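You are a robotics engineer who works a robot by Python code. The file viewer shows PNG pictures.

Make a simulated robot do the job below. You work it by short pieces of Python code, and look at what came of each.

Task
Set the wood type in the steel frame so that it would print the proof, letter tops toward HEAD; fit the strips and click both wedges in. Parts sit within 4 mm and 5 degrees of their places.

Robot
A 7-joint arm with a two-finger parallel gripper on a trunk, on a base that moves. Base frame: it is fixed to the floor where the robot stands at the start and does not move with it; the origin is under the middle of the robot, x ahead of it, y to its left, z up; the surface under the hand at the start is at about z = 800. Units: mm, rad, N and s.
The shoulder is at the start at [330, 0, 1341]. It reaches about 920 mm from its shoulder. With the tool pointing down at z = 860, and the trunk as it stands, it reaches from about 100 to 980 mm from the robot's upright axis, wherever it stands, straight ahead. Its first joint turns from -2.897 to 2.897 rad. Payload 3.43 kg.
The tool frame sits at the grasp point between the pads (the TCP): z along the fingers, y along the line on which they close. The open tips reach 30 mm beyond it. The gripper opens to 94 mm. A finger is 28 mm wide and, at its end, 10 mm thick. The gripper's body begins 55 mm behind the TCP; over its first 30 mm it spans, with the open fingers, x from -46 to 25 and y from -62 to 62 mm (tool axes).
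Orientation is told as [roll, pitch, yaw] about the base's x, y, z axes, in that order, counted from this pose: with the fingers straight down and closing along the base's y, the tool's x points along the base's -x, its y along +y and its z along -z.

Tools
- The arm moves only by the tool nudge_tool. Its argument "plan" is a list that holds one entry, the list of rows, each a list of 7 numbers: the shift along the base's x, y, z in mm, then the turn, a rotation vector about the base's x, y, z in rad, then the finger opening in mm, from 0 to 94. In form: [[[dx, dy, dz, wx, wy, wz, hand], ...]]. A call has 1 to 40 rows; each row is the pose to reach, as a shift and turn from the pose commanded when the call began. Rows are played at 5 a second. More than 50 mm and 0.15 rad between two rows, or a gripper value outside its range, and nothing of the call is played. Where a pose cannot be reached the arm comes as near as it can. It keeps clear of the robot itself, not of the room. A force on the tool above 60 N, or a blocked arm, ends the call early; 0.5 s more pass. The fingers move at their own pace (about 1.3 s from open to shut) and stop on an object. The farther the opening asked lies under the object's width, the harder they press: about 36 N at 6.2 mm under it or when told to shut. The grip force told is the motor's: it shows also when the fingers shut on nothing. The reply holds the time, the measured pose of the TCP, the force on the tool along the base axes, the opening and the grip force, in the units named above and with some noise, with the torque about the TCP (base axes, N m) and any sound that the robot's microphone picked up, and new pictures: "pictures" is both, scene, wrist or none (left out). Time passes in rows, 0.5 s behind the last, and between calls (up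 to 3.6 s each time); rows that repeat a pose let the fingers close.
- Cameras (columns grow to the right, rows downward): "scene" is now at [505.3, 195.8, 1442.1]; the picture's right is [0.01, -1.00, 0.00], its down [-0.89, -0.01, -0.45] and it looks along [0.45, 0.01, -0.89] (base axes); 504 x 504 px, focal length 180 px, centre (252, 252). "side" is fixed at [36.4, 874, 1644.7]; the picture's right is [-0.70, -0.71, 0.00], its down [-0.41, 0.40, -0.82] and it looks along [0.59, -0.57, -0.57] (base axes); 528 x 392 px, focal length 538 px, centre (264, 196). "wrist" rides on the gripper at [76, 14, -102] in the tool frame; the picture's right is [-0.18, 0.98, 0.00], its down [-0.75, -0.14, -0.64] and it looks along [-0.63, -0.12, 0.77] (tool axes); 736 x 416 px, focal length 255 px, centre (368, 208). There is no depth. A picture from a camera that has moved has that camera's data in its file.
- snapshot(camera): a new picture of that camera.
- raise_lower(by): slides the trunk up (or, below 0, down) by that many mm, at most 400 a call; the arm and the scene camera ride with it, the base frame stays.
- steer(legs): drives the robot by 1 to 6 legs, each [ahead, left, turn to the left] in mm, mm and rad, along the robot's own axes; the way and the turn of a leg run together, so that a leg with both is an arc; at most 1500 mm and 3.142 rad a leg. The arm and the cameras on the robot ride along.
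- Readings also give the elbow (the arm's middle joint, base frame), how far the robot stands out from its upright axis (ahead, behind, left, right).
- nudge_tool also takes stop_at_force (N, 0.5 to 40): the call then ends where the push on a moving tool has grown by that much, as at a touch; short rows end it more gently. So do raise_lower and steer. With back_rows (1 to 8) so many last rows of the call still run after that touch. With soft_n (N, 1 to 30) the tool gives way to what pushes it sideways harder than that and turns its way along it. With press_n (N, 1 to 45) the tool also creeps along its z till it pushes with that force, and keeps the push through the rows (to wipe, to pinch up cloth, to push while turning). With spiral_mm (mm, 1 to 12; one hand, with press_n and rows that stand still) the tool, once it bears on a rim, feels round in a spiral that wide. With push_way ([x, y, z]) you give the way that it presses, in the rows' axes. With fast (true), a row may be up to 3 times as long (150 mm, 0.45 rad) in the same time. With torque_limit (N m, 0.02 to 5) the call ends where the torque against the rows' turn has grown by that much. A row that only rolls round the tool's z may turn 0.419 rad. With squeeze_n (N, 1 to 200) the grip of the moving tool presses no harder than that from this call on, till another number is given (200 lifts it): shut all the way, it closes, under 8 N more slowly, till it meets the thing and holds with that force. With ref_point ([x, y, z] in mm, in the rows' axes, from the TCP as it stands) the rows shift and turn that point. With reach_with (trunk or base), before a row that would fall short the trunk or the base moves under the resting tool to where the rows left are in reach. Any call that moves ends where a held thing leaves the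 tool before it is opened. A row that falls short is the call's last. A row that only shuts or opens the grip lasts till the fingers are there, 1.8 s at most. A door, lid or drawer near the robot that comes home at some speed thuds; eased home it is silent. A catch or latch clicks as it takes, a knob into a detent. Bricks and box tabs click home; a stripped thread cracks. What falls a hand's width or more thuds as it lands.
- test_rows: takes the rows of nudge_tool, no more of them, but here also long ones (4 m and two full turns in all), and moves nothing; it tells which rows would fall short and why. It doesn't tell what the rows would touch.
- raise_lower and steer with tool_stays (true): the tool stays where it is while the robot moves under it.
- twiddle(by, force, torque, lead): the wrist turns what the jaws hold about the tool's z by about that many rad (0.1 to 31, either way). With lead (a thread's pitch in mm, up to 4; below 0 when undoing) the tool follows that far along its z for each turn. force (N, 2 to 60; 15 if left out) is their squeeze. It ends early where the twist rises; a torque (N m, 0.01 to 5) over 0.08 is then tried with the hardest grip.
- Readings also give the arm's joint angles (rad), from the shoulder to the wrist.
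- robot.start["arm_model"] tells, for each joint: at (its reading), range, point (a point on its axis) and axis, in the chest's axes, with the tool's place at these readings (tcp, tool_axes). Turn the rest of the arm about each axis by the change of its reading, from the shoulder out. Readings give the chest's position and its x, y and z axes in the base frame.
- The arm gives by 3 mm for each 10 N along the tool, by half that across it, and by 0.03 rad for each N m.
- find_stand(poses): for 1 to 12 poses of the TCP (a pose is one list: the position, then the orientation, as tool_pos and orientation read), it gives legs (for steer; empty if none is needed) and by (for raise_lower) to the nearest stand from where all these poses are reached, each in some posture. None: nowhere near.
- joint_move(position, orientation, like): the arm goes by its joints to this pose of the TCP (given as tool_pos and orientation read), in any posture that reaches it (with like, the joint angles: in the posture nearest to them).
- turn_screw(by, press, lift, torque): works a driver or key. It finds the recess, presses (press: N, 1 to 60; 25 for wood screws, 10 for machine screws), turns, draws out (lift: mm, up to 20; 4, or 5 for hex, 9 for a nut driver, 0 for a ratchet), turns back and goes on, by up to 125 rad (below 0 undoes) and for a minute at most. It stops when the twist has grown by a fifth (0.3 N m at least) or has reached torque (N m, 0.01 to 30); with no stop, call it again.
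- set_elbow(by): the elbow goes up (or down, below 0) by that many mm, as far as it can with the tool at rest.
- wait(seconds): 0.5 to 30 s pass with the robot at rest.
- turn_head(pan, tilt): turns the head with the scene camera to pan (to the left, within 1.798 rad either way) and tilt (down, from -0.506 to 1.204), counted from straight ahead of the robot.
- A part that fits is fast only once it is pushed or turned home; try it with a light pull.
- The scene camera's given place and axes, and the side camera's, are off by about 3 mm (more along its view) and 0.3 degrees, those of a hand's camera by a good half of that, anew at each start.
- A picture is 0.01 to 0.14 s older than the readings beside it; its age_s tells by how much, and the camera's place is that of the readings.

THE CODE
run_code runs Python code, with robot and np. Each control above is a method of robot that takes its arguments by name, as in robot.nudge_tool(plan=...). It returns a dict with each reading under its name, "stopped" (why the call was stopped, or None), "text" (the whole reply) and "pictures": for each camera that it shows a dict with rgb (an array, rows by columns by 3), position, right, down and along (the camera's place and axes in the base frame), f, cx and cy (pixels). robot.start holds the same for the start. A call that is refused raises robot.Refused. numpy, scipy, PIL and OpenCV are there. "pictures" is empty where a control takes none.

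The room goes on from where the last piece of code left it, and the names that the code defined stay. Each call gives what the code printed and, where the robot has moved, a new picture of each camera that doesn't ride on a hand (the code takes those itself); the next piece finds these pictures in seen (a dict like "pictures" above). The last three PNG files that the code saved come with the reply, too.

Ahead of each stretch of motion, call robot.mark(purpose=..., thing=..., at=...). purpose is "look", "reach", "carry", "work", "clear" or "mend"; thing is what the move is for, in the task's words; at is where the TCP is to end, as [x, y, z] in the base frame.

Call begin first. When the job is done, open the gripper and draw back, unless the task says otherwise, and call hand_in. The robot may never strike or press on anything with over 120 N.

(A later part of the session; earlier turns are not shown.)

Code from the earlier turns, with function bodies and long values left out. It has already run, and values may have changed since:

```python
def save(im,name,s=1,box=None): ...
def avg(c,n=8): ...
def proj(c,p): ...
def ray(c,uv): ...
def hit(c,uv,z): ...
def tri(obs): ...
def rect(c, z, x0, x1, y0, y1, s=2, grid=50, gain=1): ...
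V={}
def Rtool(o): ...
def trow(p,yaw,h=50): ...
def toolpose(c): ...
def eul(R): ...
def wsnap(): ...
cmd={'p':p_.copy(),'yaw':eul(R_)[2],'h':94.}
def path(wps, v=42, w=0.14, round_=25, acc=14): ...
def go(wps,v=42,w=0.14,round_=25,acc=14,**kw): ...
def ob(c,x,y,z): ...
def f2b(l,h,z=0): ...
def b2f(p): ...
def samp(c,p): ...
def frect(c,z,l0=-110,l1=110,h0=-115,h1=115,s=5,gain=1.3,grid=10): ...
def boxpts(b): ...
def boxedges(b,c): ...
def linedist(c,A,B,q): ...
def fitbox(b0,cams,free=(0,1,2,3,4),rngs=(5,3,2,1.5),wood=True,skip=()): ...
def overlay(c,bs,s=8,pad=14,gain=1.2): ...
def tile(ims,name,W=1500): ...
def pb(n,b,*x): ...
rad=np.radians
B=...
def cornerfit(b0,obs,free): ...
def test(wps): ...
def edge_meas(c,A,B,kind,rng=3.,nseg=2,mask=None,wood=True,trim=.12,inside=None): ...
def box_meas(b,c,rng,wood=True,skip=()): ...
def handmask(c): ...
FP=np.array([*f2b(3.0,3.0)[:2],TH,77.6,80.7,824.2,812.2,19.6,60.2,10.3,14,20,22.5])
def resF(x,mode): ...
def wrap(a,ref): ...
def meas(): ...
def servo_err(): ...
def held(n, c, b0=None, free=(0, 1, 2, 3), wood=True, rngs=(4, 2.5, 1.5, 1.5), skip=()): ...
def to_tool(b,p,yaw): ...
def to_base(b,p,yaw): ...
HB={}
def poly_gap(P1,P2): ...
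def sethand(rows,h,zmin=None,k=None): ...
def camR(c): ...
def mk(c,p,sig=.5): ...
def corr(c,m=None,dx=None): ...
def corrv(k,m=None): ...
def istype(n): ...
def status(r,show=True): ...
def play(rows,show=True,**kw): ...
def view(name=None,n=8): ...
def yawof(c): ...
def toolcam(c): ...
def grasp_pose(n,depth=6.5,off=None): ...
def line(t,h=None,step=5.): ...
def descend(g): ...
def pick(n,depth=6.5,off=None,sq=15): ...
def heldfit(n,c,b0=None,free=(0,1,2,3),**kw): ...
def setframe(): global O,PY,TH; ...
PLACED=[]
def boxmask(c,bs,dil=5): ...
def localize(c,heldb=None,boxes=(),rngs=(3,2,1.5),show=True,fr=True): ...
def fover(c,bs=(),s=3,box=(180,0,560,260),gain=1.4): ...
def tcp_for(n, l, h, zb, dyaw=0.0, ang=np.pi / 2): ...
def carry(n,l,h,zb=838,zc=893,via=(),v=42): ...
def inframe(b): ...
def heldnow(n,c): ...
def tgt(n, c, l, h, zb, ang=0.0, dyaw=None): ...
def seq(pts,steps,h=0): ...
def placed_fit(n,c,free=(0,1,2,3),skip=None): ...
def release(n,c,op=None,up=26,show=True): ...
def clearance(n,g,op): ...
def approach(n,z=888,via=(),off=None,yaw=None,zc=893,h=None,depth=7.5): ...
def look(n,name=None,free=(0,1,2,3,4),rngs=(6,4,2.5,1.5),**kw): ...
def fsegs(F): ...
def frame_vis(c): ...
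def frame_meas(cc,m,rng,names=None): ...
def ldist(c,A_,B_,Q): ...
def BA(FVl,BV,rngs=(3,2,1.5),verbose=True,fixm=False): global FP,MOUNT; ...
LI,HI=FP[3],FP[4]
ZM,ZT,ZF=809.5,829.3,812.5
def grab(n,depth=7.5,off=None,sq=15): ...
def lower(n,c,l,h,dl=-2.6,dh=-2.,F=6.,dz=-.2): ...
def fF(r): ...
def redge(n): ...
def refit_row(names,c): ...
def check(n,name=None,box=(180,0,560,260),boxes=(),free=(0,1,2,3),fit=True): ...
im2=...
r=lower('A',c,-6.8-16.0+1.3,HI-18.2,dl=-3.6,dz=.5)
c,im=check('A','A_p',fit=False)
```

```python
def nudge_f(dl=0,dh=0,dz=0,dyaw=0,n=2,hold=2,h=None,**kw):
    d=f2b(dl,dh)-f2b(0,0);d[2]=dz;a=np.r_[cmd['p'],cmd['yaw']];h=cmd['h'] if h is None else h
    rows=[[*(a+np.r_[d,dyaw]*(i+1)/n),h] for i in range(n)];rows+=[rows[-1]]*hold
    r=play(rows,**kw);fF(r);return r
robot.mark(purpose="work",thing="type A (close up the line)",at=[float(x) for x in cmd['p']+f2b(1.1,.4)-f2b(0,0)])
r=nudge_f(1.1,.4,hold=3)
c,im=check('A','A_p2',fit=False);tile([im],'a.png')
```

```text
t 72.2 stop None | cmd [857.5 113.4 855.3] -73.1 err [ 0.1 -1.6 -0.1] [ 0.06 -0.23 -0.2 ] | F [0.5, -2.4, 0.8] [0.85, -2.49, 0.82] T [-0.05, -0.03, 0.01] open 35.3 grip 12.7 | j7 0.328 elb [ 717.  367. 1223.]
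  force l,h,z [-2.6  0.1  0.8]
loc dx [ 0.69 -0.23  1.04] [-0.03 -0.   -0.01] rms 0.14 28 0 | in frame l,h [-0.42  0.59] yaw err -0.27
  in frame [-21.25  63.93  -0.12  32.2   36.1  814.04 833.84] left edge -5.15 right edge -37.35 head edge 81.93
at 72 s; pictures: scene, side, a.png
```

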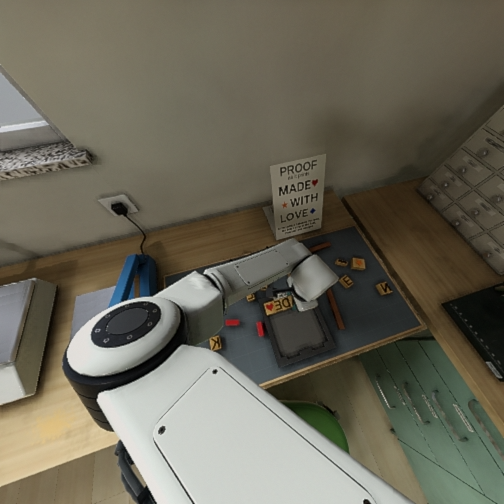

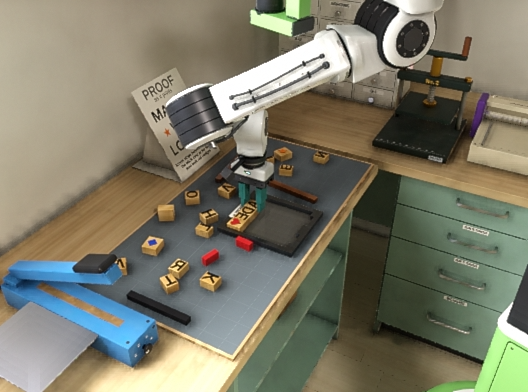

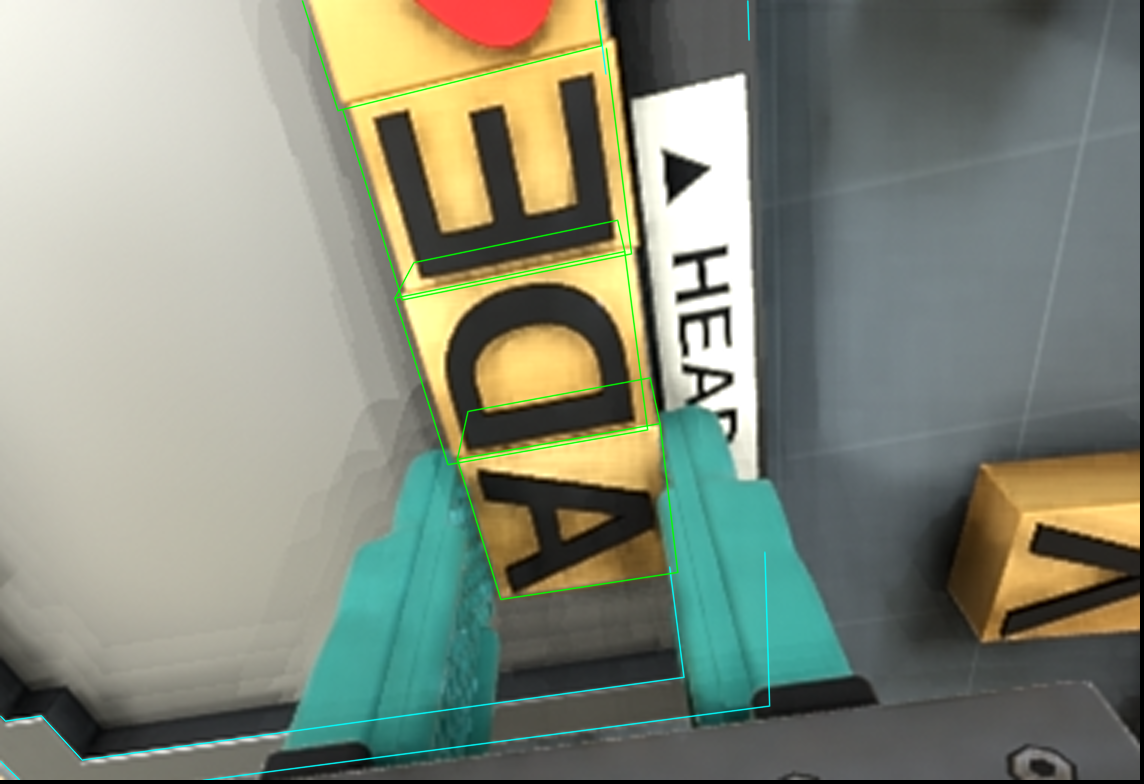

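```python
# measure the HEAD label as an extra landmark
def lab_meas(k):
    cc=corrv(k);m=cc['mask']|boxmask(cc,V[k].get('occ',[]));o={}
    for nm,(a,b_) in {'l':((41,83),(41,98)),'r':((-41,83),(-41,98)),'b':((38,82.3),(-38,82.3)),'t':((38,99.3),(-38,99.3))}.items():
        e=edge_meas(cc,f2b(*a,FP[5]),f2b(*b_,FP[5]),'x',2.5,mask=m,wood=False,nseg=4)
        if e: o[nm]=np.mean([b2f(hit(cc,q,FP[5]))[0 if nm in 'lr' else 1] for q,w in e]).round(2).item()
    print(k,o)
for k in ['v2','v1','heart_r','E1_h','E1_r','D_h','D_r','A_h','A_p','A_p2']: lab_meas(k)
V['A_p2']['dx']=V['A_p']['dx']+np.r_[(f2b(-.65,.5)-f2b(0,0))[:2],0,0,0,0]
c=release('A',V['A_p2']);refit_row(['heart','E1','D','A'],c)
im=fover(c,[B[k] for k in PLACED],s=4,box=(260,0,480,240))
m=B['M'];ed=np.array([np.cos(m[2]),np.sin(m[2])]);psi=wrap(m[2]-np.pi/2,0);q=m[:2]+7*ed;p=cmd['p']
robot.mark(purpose="mend",thing="type M (lay it face up again)",at=[float(q[0]),float(q[1]),869.5])
r=go([(p[0]+12,p[1]+18,897,cmd['yaw']+.25,45),(q[0],q[1],897,psi,45)])
c=view('Ms_a');cc=corr(c);b,e,k=fitbox(B['M'],[cc],free=(0,1,2,3,4),rngs=(5,3,1.5));pb('M standing',b,e,k);print(to_tool(b,cmd['p'],cmd['yaw']).round(1))
tile([im,overlay(cc,[b],6,35)],'a.png')
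```

```text
v2 {'l': 39.96, 'r': -40.81, 'b': 82.87, 't': 99.47}
v1 {'r': -39.9, 't': 99.55}
heart_r {'b': 82.65}
E1_h {'l': 39.9, 't': 99.44}
E1_r {'l': 40.03, 'r': -40.71, 'b': 82.85}
D_h {'l': 39.71, 'b': 83.09, 't': 99.49}
D_r {'l': 40.02, 'r': -40.83, 'b': 83.06, 't': 99.55}
A_h {'b': 82.74, 't': 99.11}
A_p {'l': 40.41, 'b': 82.96, 't': 99.27}
A_p2 {'l': 40.25, 'b': 82.08, 't': 100.29}
t 74.2 stop None | cmd [857.5 113.4 881.3] -73.1 err [0.2 1.1 0.2] [ 0.17  0.17 -0.09] | F [-0.6, -0.2, 0.4]  T [-0.02, 0.01, 0.0] open 45.1 grip 0.0 | j7 0.314 elb [ 715.  368. 1240.]
loc dx [0.42 0.38 0.43] [-0.01 -0.   -0.02] rms 0.19 38 0 | in frame l,h [0.24 0.51] yaw err -0.26
  placed heart [62.84 62.29  0.13 30.05 36.26] L 77.87 R 47.82 head 80.29 rms 0.0 1
  placed E1 [34.97 63.13 -0.42 25.3  36.17] L 47.62 R 22.32 head 81.13 rms 0.09 4
  placed D [ 8.09 62.19 -0.05 29.45 36.25] L 22.81 R -6.64 head 80.19 rms 0.04 4
  placed A [-22.54  62.87  -0.32  32.2   36.1 ] L -6.44 R -38.64 head 80.87 rms 0.15 6
t 78.0 stop None | cmd [986.1 291.4 897. ] 49.2 err [-1.  -0.4  0.1] [ 0.    0.29 -0.09] | F [-0.7, -0.4, -1.0]  T [0.02, 0.03, 0.0] open 45.1 grip 0.0 | j7 -1.021 elb [ 677.  373. 1197.]
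M standing [991.9 286.8] 138.5 [ 37.4  20.2 809.5 845.5] 0.08 10
[  0.3  -7.4   1.6  37.4  20.2 -87.5 -51.5]
at 78 s; pictures: scene, side, a.png
```

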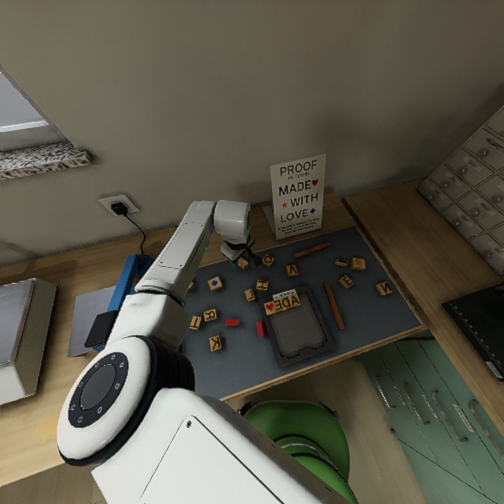

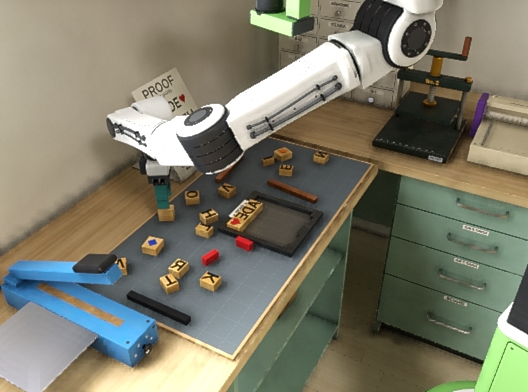

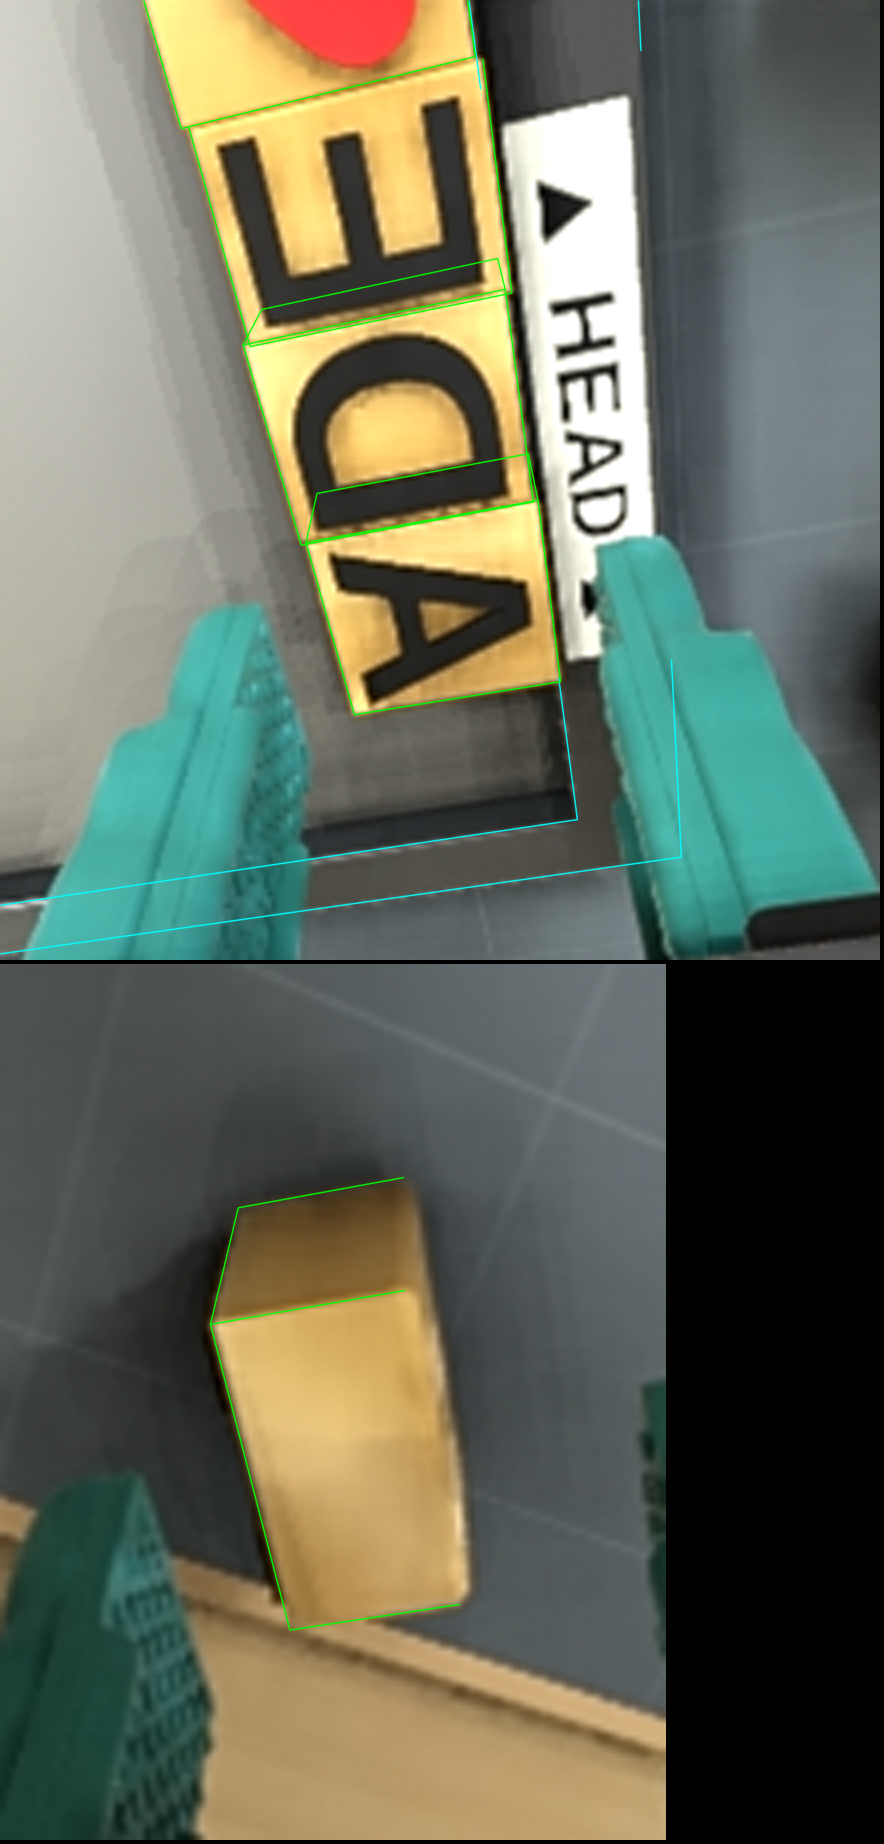

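```python
_fsegs0=fsegs
def fsegs(F):
    S_=_fsegs0(F);ox,oy,th=F[:3];zt=F[5]
    def P(l,h): return np.array([ox+h*np.cos(th)-l*np.sin(th),oy+h*np.sin(th)+l*np.cos(th),zt])
    S_.update({'labl':(P(40,83.5),P(40,99)),'labr':(P(-40.8,83.5),P(-40.8,99)),'labb':(P(39,82.9),P(-39,82.9)),'labt':(P(39,99.5),P(-39,99.5))});return S_
_fv0=frame_vis
def frame_vis(c): return _fv0(c)+['labl','labr','labb','labt']
B['M']=b;ed=np.array([np.cos(b[2]),np.sin(b[2])]);p0=cmd['p'].copy();y=cmd['yaw']
def at(s,z): return [*(p0[:2]+ed*s),z,y,45]
zc=ZM+30+30
rows=[at(0,z) for z in np.linspace(p0[2],zc,7)[1:]]+[at(3.3,zc)]
r0=np.hypot(21.7,30);a0=-np.arctan2(21.7,30)
for th in np.radians([7,14,21,28,35,41]): rows.append(at(3.3+21.7+r0*np.sin(a0+th),ZM+30+r0*np.cos(a0+th)))
rows+=[at(27,881),at(23,886),at(21,888)]
r=play(rows,stop_at_force=4)
c=view('M_a');save(np.clip(c['rgb']*1.2,0,255),'a.png',1.6)
```

```text
t 81.7 stop None | cmd [970.4 305.3 888. ] 49.2 err [-0.2  0.3 -0.8] [ 0.    0.23 -0.14] | F [-0.1, 0.0, -0.4]  T [0.01, -0.01, 0.01] open 45.1 grip 0.1 | j7 -0.99 elb [ 664.  376. 1193.]
at 82 s; pictures: scene, side, a.png
```

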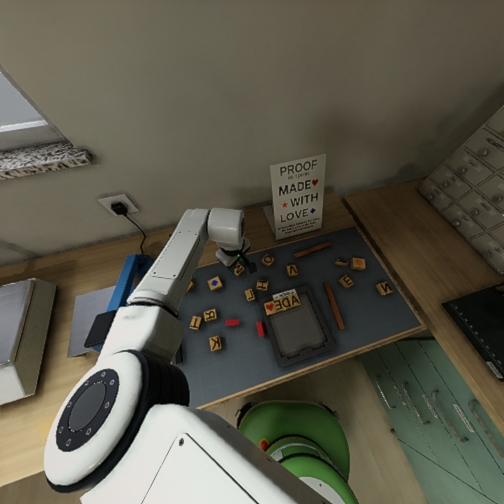

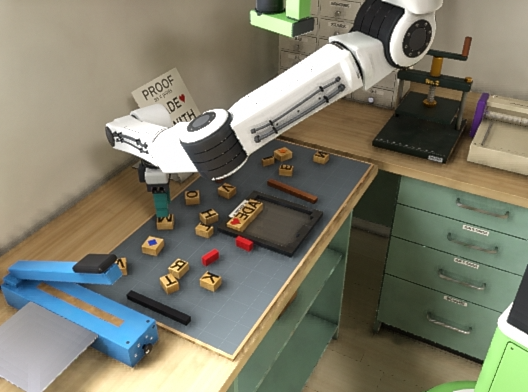

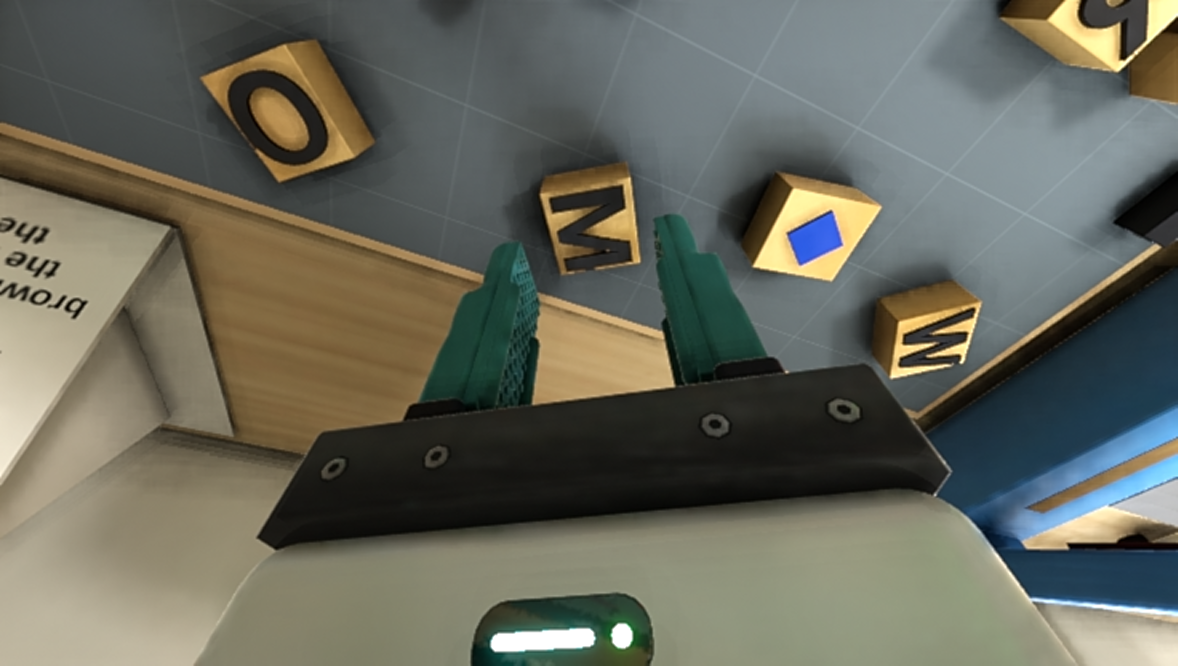

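```python
B['M']=np.array([970.4,305.3,rad(138.5),37.6,36.2,ZM,ZT])
c,im0=look('M')
robot.mark(purpose="reach",thing="type M",at=[float(x) for x in grasp_pose('M',7.5)[:3]])
im=grab('M')
if im is not None:
    r=carry('M',redge('A')-HB['M'][3]/2-2.5,HI-18-2.0,zb=839)
    c,im2=check('M','M_h');refit_row(['E1','D','A'],c);tile([im0,im,im2],'a.png')
```

```text
M [970.6 306. ] 138.8 [ 38.5  36.3 809.5 829.3] 0.08 12
   shift [0.2 0.7] 0.3
   finger room {}
t 83.8 stop None | cmd [970.6 306.  851.8] 48.8 err [-0.7 -0.3  0.7] [-0.06  0.17  0.2 ] | F [-0.4, 0.2, -0.3]  T [0.03, 0.0, -0.02] open 45.1 grip 0.1 | j7 -0.953 elb [ 667.  367. 1172.]
t 85.0 stop None | cmd [970.6 306.  851.8] 48.8 err [0.2 0.5 1.5] [-0.06  0.23 -0.09] | F [0.3, 0.6, 0.6] [0.21, 0.21, 0.16] T [0.02, 0.01, 0.03] open 35.1 grip 12.7 | j7 -0.949 elb [ 669.  366. 1178.]
held M [-0.1  0.2] 90.6 [ 38.4  36.3 -42.3 -22.5] 0.07 6
t 89.4 stop None | cmd [866.9  74.  881.3] -73.1 err [ 0.  -0.9 -0.1] [-0.17  0.   -0.05] | F [-0.2, 0.3, -1.1]  T [-0.01, 0.01, 0.02] open 35.0 grip 12.7 | j7 0.215 elb [ 748.  350. 1228.]
held M [-0.4  0.3] 90.9 [ 38.4  36.3 -42.3 -22.5] 0.16 8
loc dx [ 0.37 -0.38  0.09] [-0.01 -0.01 -0.03] rms 0.18 37 0 | in frame l,h [-0.47  0.24] yaw err -0.11
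  in frame [-60.56  61.23   0.78  38.38  36.34 839.09 858.89] left edge -41.37 right edge -79.75 head edge 79.23
  placed E1 [34.97 63.13 -0.42 25.3  36.17] L 47.62 R 22.32 head 81.13 rms 0.0 0
  placed D [ 8.09 62.4  -0.22 29.45 36.25] L 22.81 R -6.64 head 80.4 rms 0.07 3
  placed A [-22.35  63.13  -0.45  32.2   36.1 ] L -6.25 R -38.45 head 81.13 rms 0.19 6
at 89 s; pictures: scene, side
```

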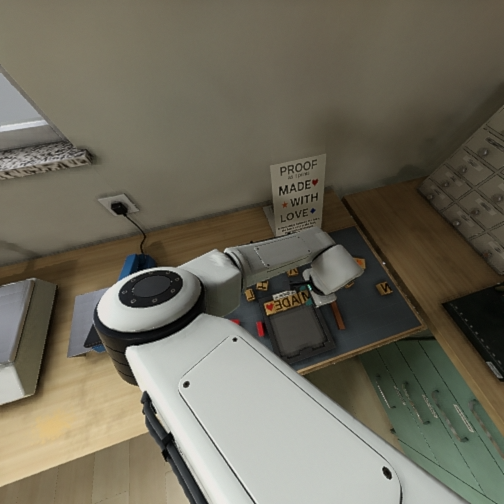

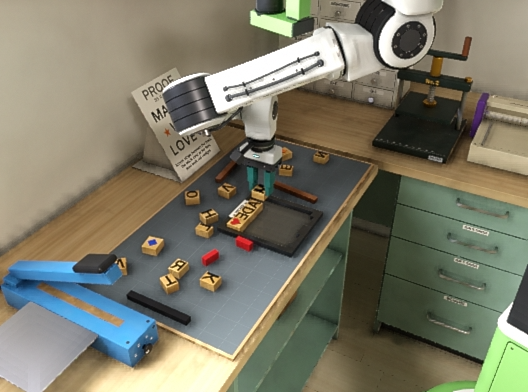

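```python
def stage1(n,c,edge,h,over=.7,dyaw=rad(-.7),zb=827.):
    w=HB[n][3];z0=cmd['p'][2]+HB[n][5]
    pts=[tgt(n,c,edge-w/2-2.5,h,z0-4,dyaw=dyaw),tgt(n,c,edge-w/2-2.2,h,zb+.5,dyaw=dyaw),tgt(n,c,edge-w/2+over,h,zb,dyaw=dyaw)]
    rows=seq(pts,[5,4.5,1.5]);r=play(rows+[rows[-1]]*2,stop_at_force=6);fF(r);return r
r=stage1('M',c,-38.5,HI-18-1.2)
c,im=check('M','M_s',fit=False);tile([im],'b.png')
```

```text
t 91.0 stop None | cmd [866.3  77.6 869.3] -73.6 err [ 0.4 -1.5  2.1] [-0.11  0.    0.19] | F [-0.1, -0.4, -0.8] [0.45, 0.07, -0.33] T [0.01, -0.02, -0.01] open 35.0 grip 12.7 | j7 0.236 elb [ 748.  348. 1222.]
  force l,h,z [-0.1  0.5 -0.3]
loc dx [-0.09 -0.59  0.74] [ 0.01  0.01 -0.  ] rms 0.21 32 0 | in frame l,h [-0.54 -0.25] yaw err -0.03
  in frame [-57.05  61.16   0.27  38.38  36.34 827.74 847.54] left edge -37.86 right edge -76.24 head edge 79.16
at 91 s; pictures: scene, side, b.png
```

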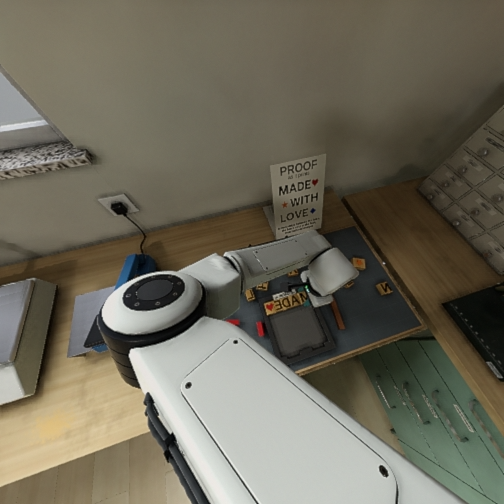

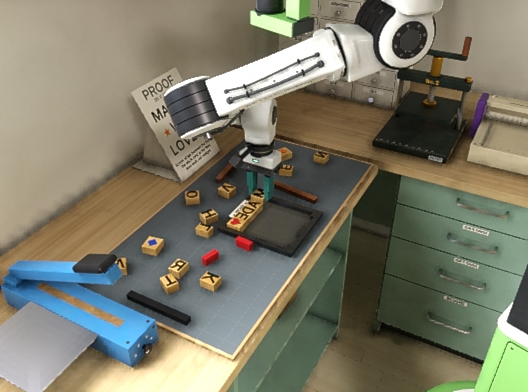

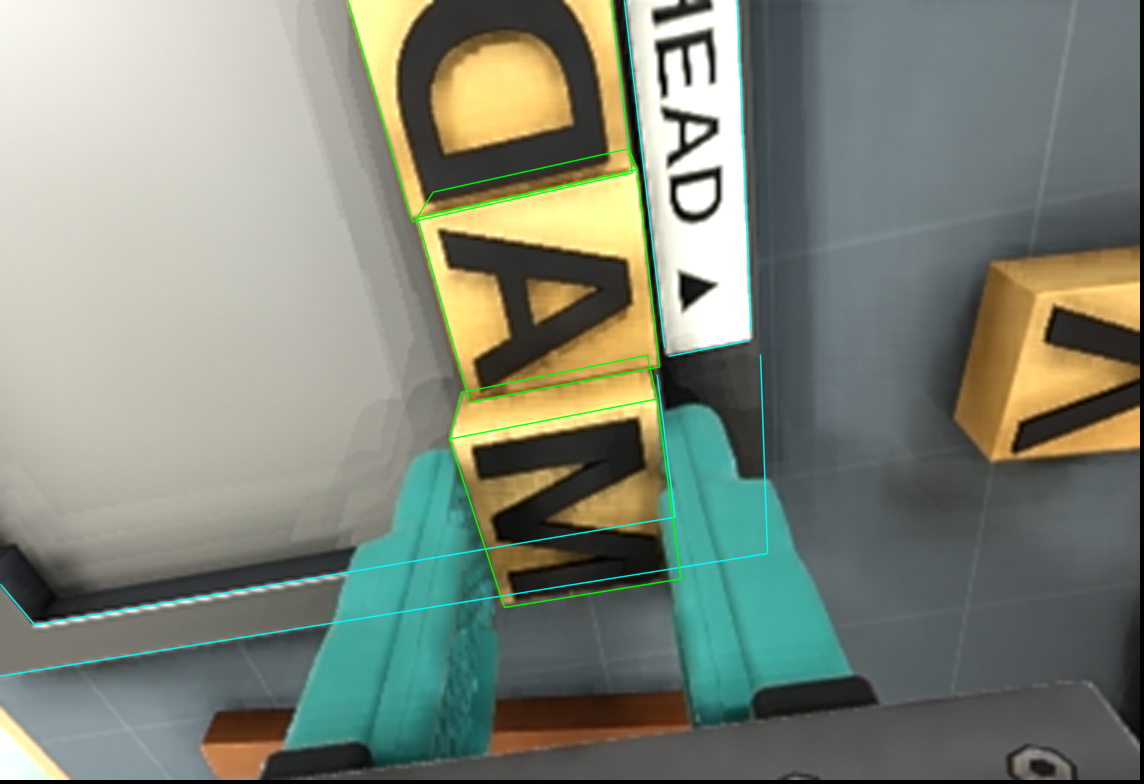

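```python
def stage2(n,c,dh=0.,dl=0.,dz=0.):
    b=heldnow(n,c);zb=cmd['p'][2]+HB[n][5];a=np.r_[cmd['p'],cmd['yaw']]
    t1=a.copy();t1[2]+=ZF+1.0-zb;t2=t1.copy();t2[2]+=-1.0+dz;t2[:2]+=(f2b(dl,dh)-f2b(0,0))[:2]
    rows=seq([t1,t2],[4,1.5]);r=play(rows+[rows[-1]],stop_at_force=5);fF(r);return r
r=stage2('M',c,dh=1.5,dl=-.4,dz=-.2)
c,im=check('M','M_p',fit=False);tile([im],'c.png')
```

```text
t 92.6 stop None | cmd [867.8  77.6 854.6] -73.6 err [-0.4 -0.7  0.8] [-0.11  0.    0.25] | F [-0.2, 0.1, 1.7]  T [0.03, 0.02, 0.01] open 35.0 grip 13.2 | j7 0.246 elb [ 746.  346. 1213.]
  force l,h,z [ 0.2 -0.2  1.7]
loc dx [-0.58 -0.34  0.99] [ 0.    0.   -0.03] rms 0.24 34 0 | in frame l,h [-0.16 -0.66] yaw err 0.04
  in frame [-57.07  62.25   0.34  38.38  36.34 813.29 833.09] left edge -37.88 right edge -76.26 head edge 80.25
at 93 s; pictures: scene, side, c.png
```

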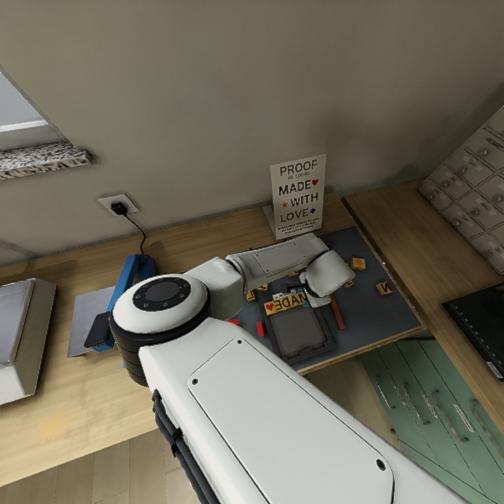

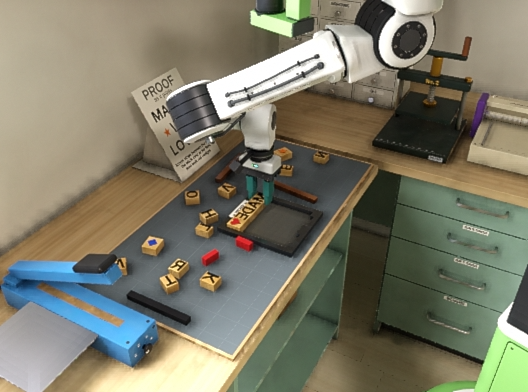

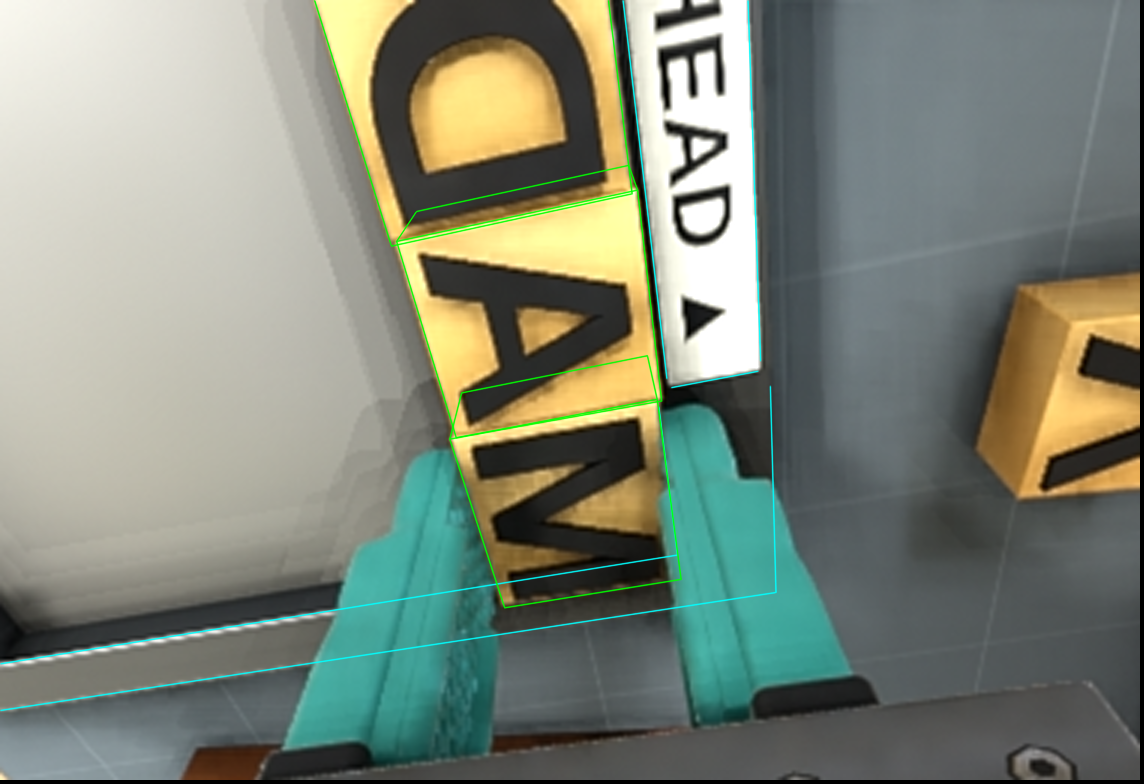

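```python
c=release('M',V['M_p']);refit_row(['D','A','M'],c)
im=fover(c,[B[k] for k in PLACED],s=3,box=(260,0,480,240))
def face(cc,b,s=10,dz=1.8,pad=3):
    e=np.array([np.cos(b[2]),np.sin(b[2])]);l=np.array([-e[1],e[0]]);W_=b[3]+2*pad;H_=36+2*pad
    jj,ii=np.meshgrid(np.arange(int(W_*s)),np.arange(int(H_*s)))
    xy=b[:2]+(H_/2-(ii[...,None]+.5)/s)*e+(W_/2-(jj[...,None]+.5)/s)*l
    return np.clip(samp(cc,np.concatenate([xy,np.full(ii.shape+(1,),b[6]+dz)],-1))*1.2,0,255).astype(np.uint8)
ims=[im]
for n,k in [('H','heart'),('H','heart_p'),('H','E1_h'),('O','Mg'),('O','M')]:
    a=face(corrv(k),B[n]);ims.append(a)
    if n=='H':
        g=a.astype(float).mean(2);W_=g.shape[1];dark=g<(np.percentile(g[40:-40,40:-40],10)+np.percentile(g[40:-40,40:-40],90))/2
        mid=np.where(dark[100:-100,W_//2-20:W_//2+20].mean(1)>.5)[0]+100
        cols=np.where(dark[100:-100,40:-40].mean(0)>.9)[0]+40
        st=np.where(dark[45:-45,cols].mean(1)>.5)[0]+45
        print(k,'bar',mid.min(),mid.max(),'stems',st.min(),st.max(),'bar above centre by',((st.min()+st.max())-(mid.min()+mid.max()))/20)
ims.append(face(corrv('E1_a'),np.array([874.8,312.8,rad(156.9),25.3,36,ZM,ZT])))
tile(ims,'a.png')
```

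```text
t 94.4 stop None | cmd [867.8  77.6 880.6] -73.6 err [0.8 1.  1.1] [-0.11  0.    0.25] | F [0.1, 0.0, 0.2]  T [-0.01, 0.0, 0.0] open 45.2 grip 0.1 | j7 0.237 elb [ 748.  349. 1228.]
loc dx [0.52 0.68 0.99] [-0.    0.   -0.04] rms 0.21 34 0 | in frame l,h [0.5  0.69] yaw err 0.08
  placed D [ 8.09 62.37 -0.11 29.45 36.25] L 22.81 R -6.64 head 80.37 rms 0.04 4
  placed A [-22.35  63.1   -0.34  32.2   36.1 ] L -6.25 R -38.45 head 81.1 rms 0.26 4
  placed M [-57.96  61.95  -0.52  38.38  36.34] L -38.77 R -77.15 head 79.95 rms 0.07 6
heart bar 190 242 stems 63 361 bar above centre by -0.4
heart_p bar 186 241 stems 60 359 bar above centre by -0.4
E1_h bar 189 242 stems 61 359 bar above centre by -0.55
at 94 s; pictures: scene, side, a.png
```

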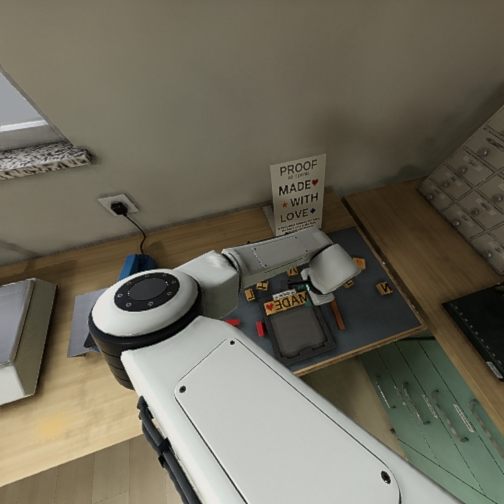

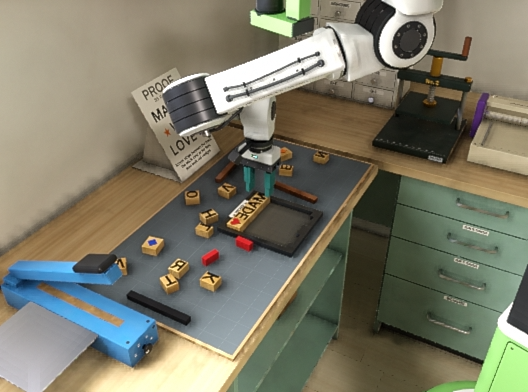

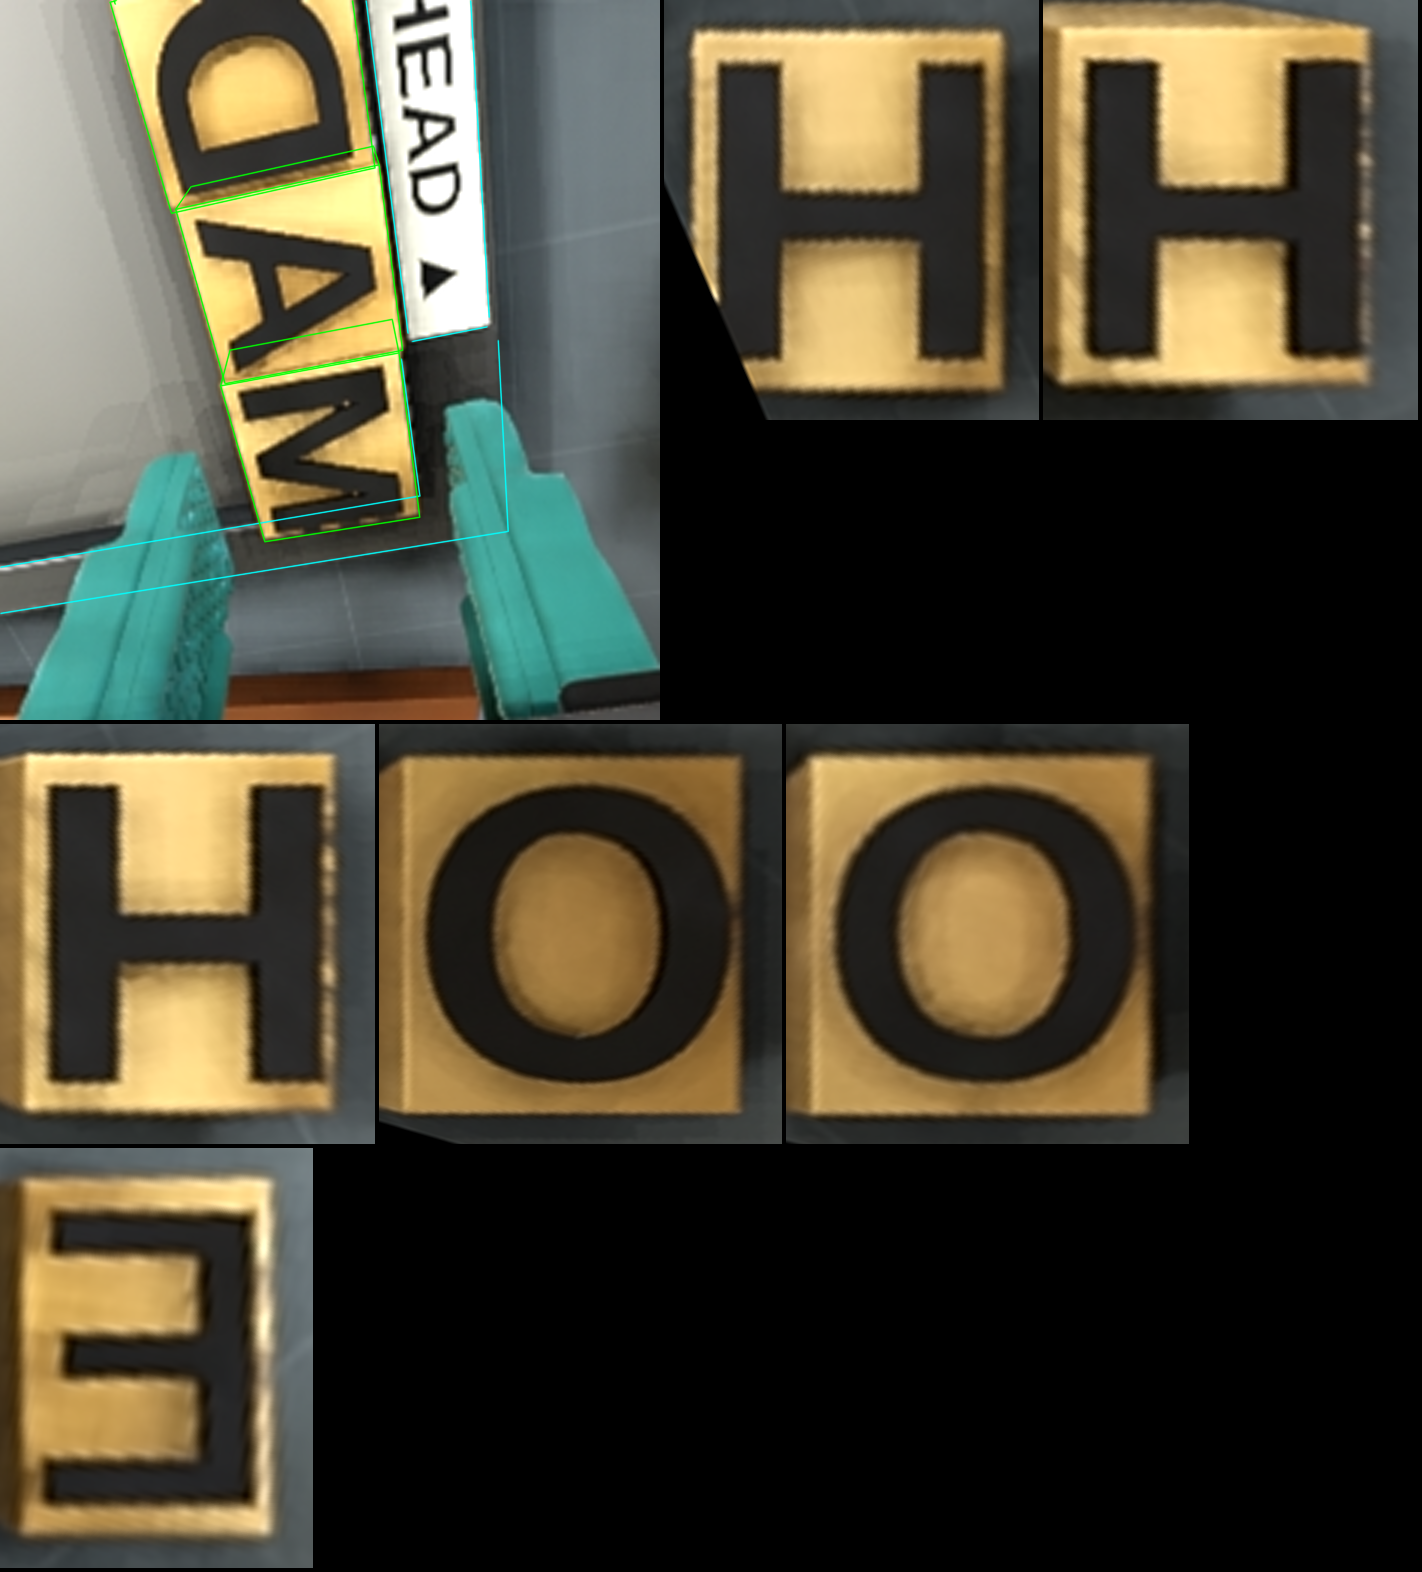

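```python
cmd['p']=cmd['p']+[0,0,.7]
B['H'][2]=rad(-99.5);g=grasp_pose('H',7.5);print(np.degrees(g[3]),clearance('H',g,45))
print(test([(g[0],g[1],890,g[3],45),(*g,45)]))
r=approach('H');c,im2=look('H');tile([im2],'a.png')
```

```text
-189.50000000000003 {('L', -1): 6.0}
every row is in reach
t 98.5 stop None | cmd [910.5 216.1 888. ] -189.5 err [ 0.5 -2.1  1. ] [ 0.    0.   -0.22] | F [-0.4, -0.2, -0.2]  T [0.0, -0.01, 0.0] open 45.2 grip 0.1 | j7 2.733 elb [ 694.  390. 1271.]
H [909.9 217. ] -100.0 [ 31.6  36.5 809.5 829.3] 0.11 12
   shift [-0.6  1. ] -0.5
   finger room {('L', -1): 5.5}
at 98 s; pictures: scene, side, a.png
```

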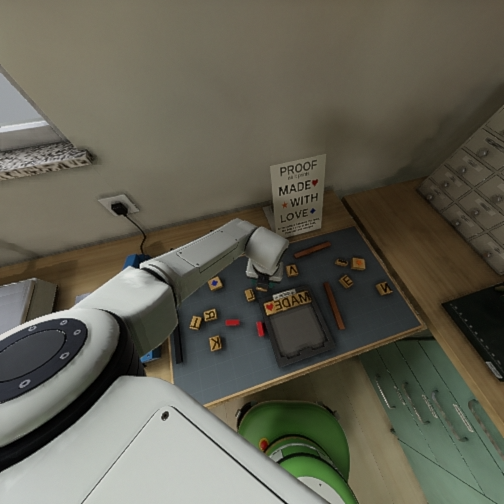

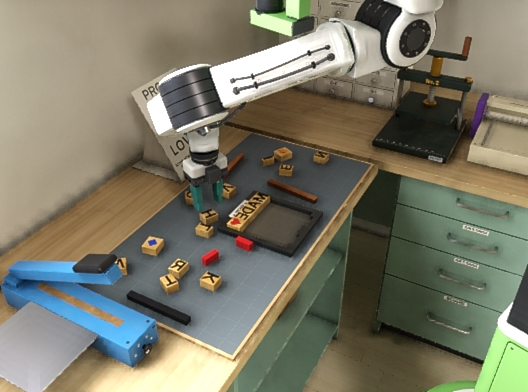

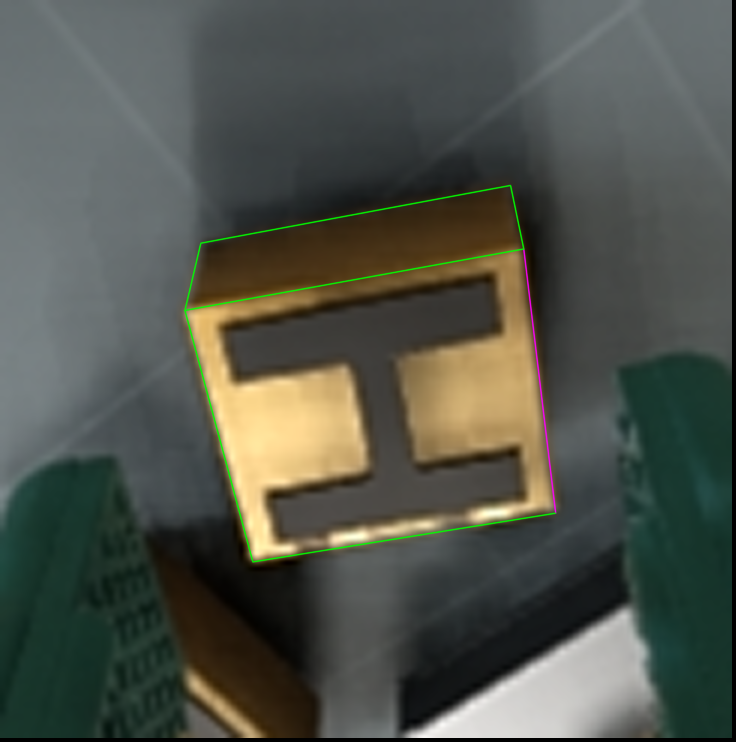

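```python
H2=7.5;H3=-47.6;DY=rad(-.5)
im=grab('H')
if im is not None:
    r=carry('H',LI-HB['H'][3]/2-2.5,H2,zb=839)
    c,im2=check('H','H_h');refit_row(['heart','E1'],c) if False else None
    tile([im,im2],'b.png')
```

```text
t 100.6 stop None | cmd [909.9 217.  851.8] -190.0 err [ 0.3  0.3 -0.5] [ 0.11 -0.11 -0.12] | F [-0.1, -0.7, 0.1]  T [-0.02, -0.01, -0.03] open 45.2 grip 0.0 | j7 2.765 elb [ 696.  385. 1248.]
t 101.9 stop None | cmd [909.9 217.  851.8] -190.0 err [-0.3  1.1  0.1] [ 0.11 -0.23 -0.17] | F [1.4, -0.1, 0.1] [-0.04, 0.03, 0.18] T [0.03, -0.01, 0.01] open 35.2 grip 13.1 | j7 2.765 elb [ 696.  383. 1246.]
held H [-0.6  0.1] 90.4 [ 31.8  36.5 -42.3 -22.5] 0.13 10
t 106.2 stop None | cmd [781.2 172.4 881.3] -73.1 err [-0.8 -0.  -0.2] [-0.17  0.   -0.11] | F [-0.4, 0.0, -0.2]  T [0.02, 0.01, 0.02] open 35.2 grip 12.6 | j7 0.668 elb [ 539.  385. 1166.]
held H [-0.8  0.2] 90.4 [ 31.9  36.5 -42.3 -22.5] 0.1 6
loc dx [-0.2   0.71 -0.02] [ 0.   -0.01 -0.06] rms 0.12 34 0 | in frame l,h [0.74 0.02] yaw err -0.05
  in frame [ 60.22   7.57   0.34  31.91  36.46 838.98 858.78] left edge 76.17 right edge 44.26 head edge 25.57
at 106 s; pictures: scene, side, b.png
```

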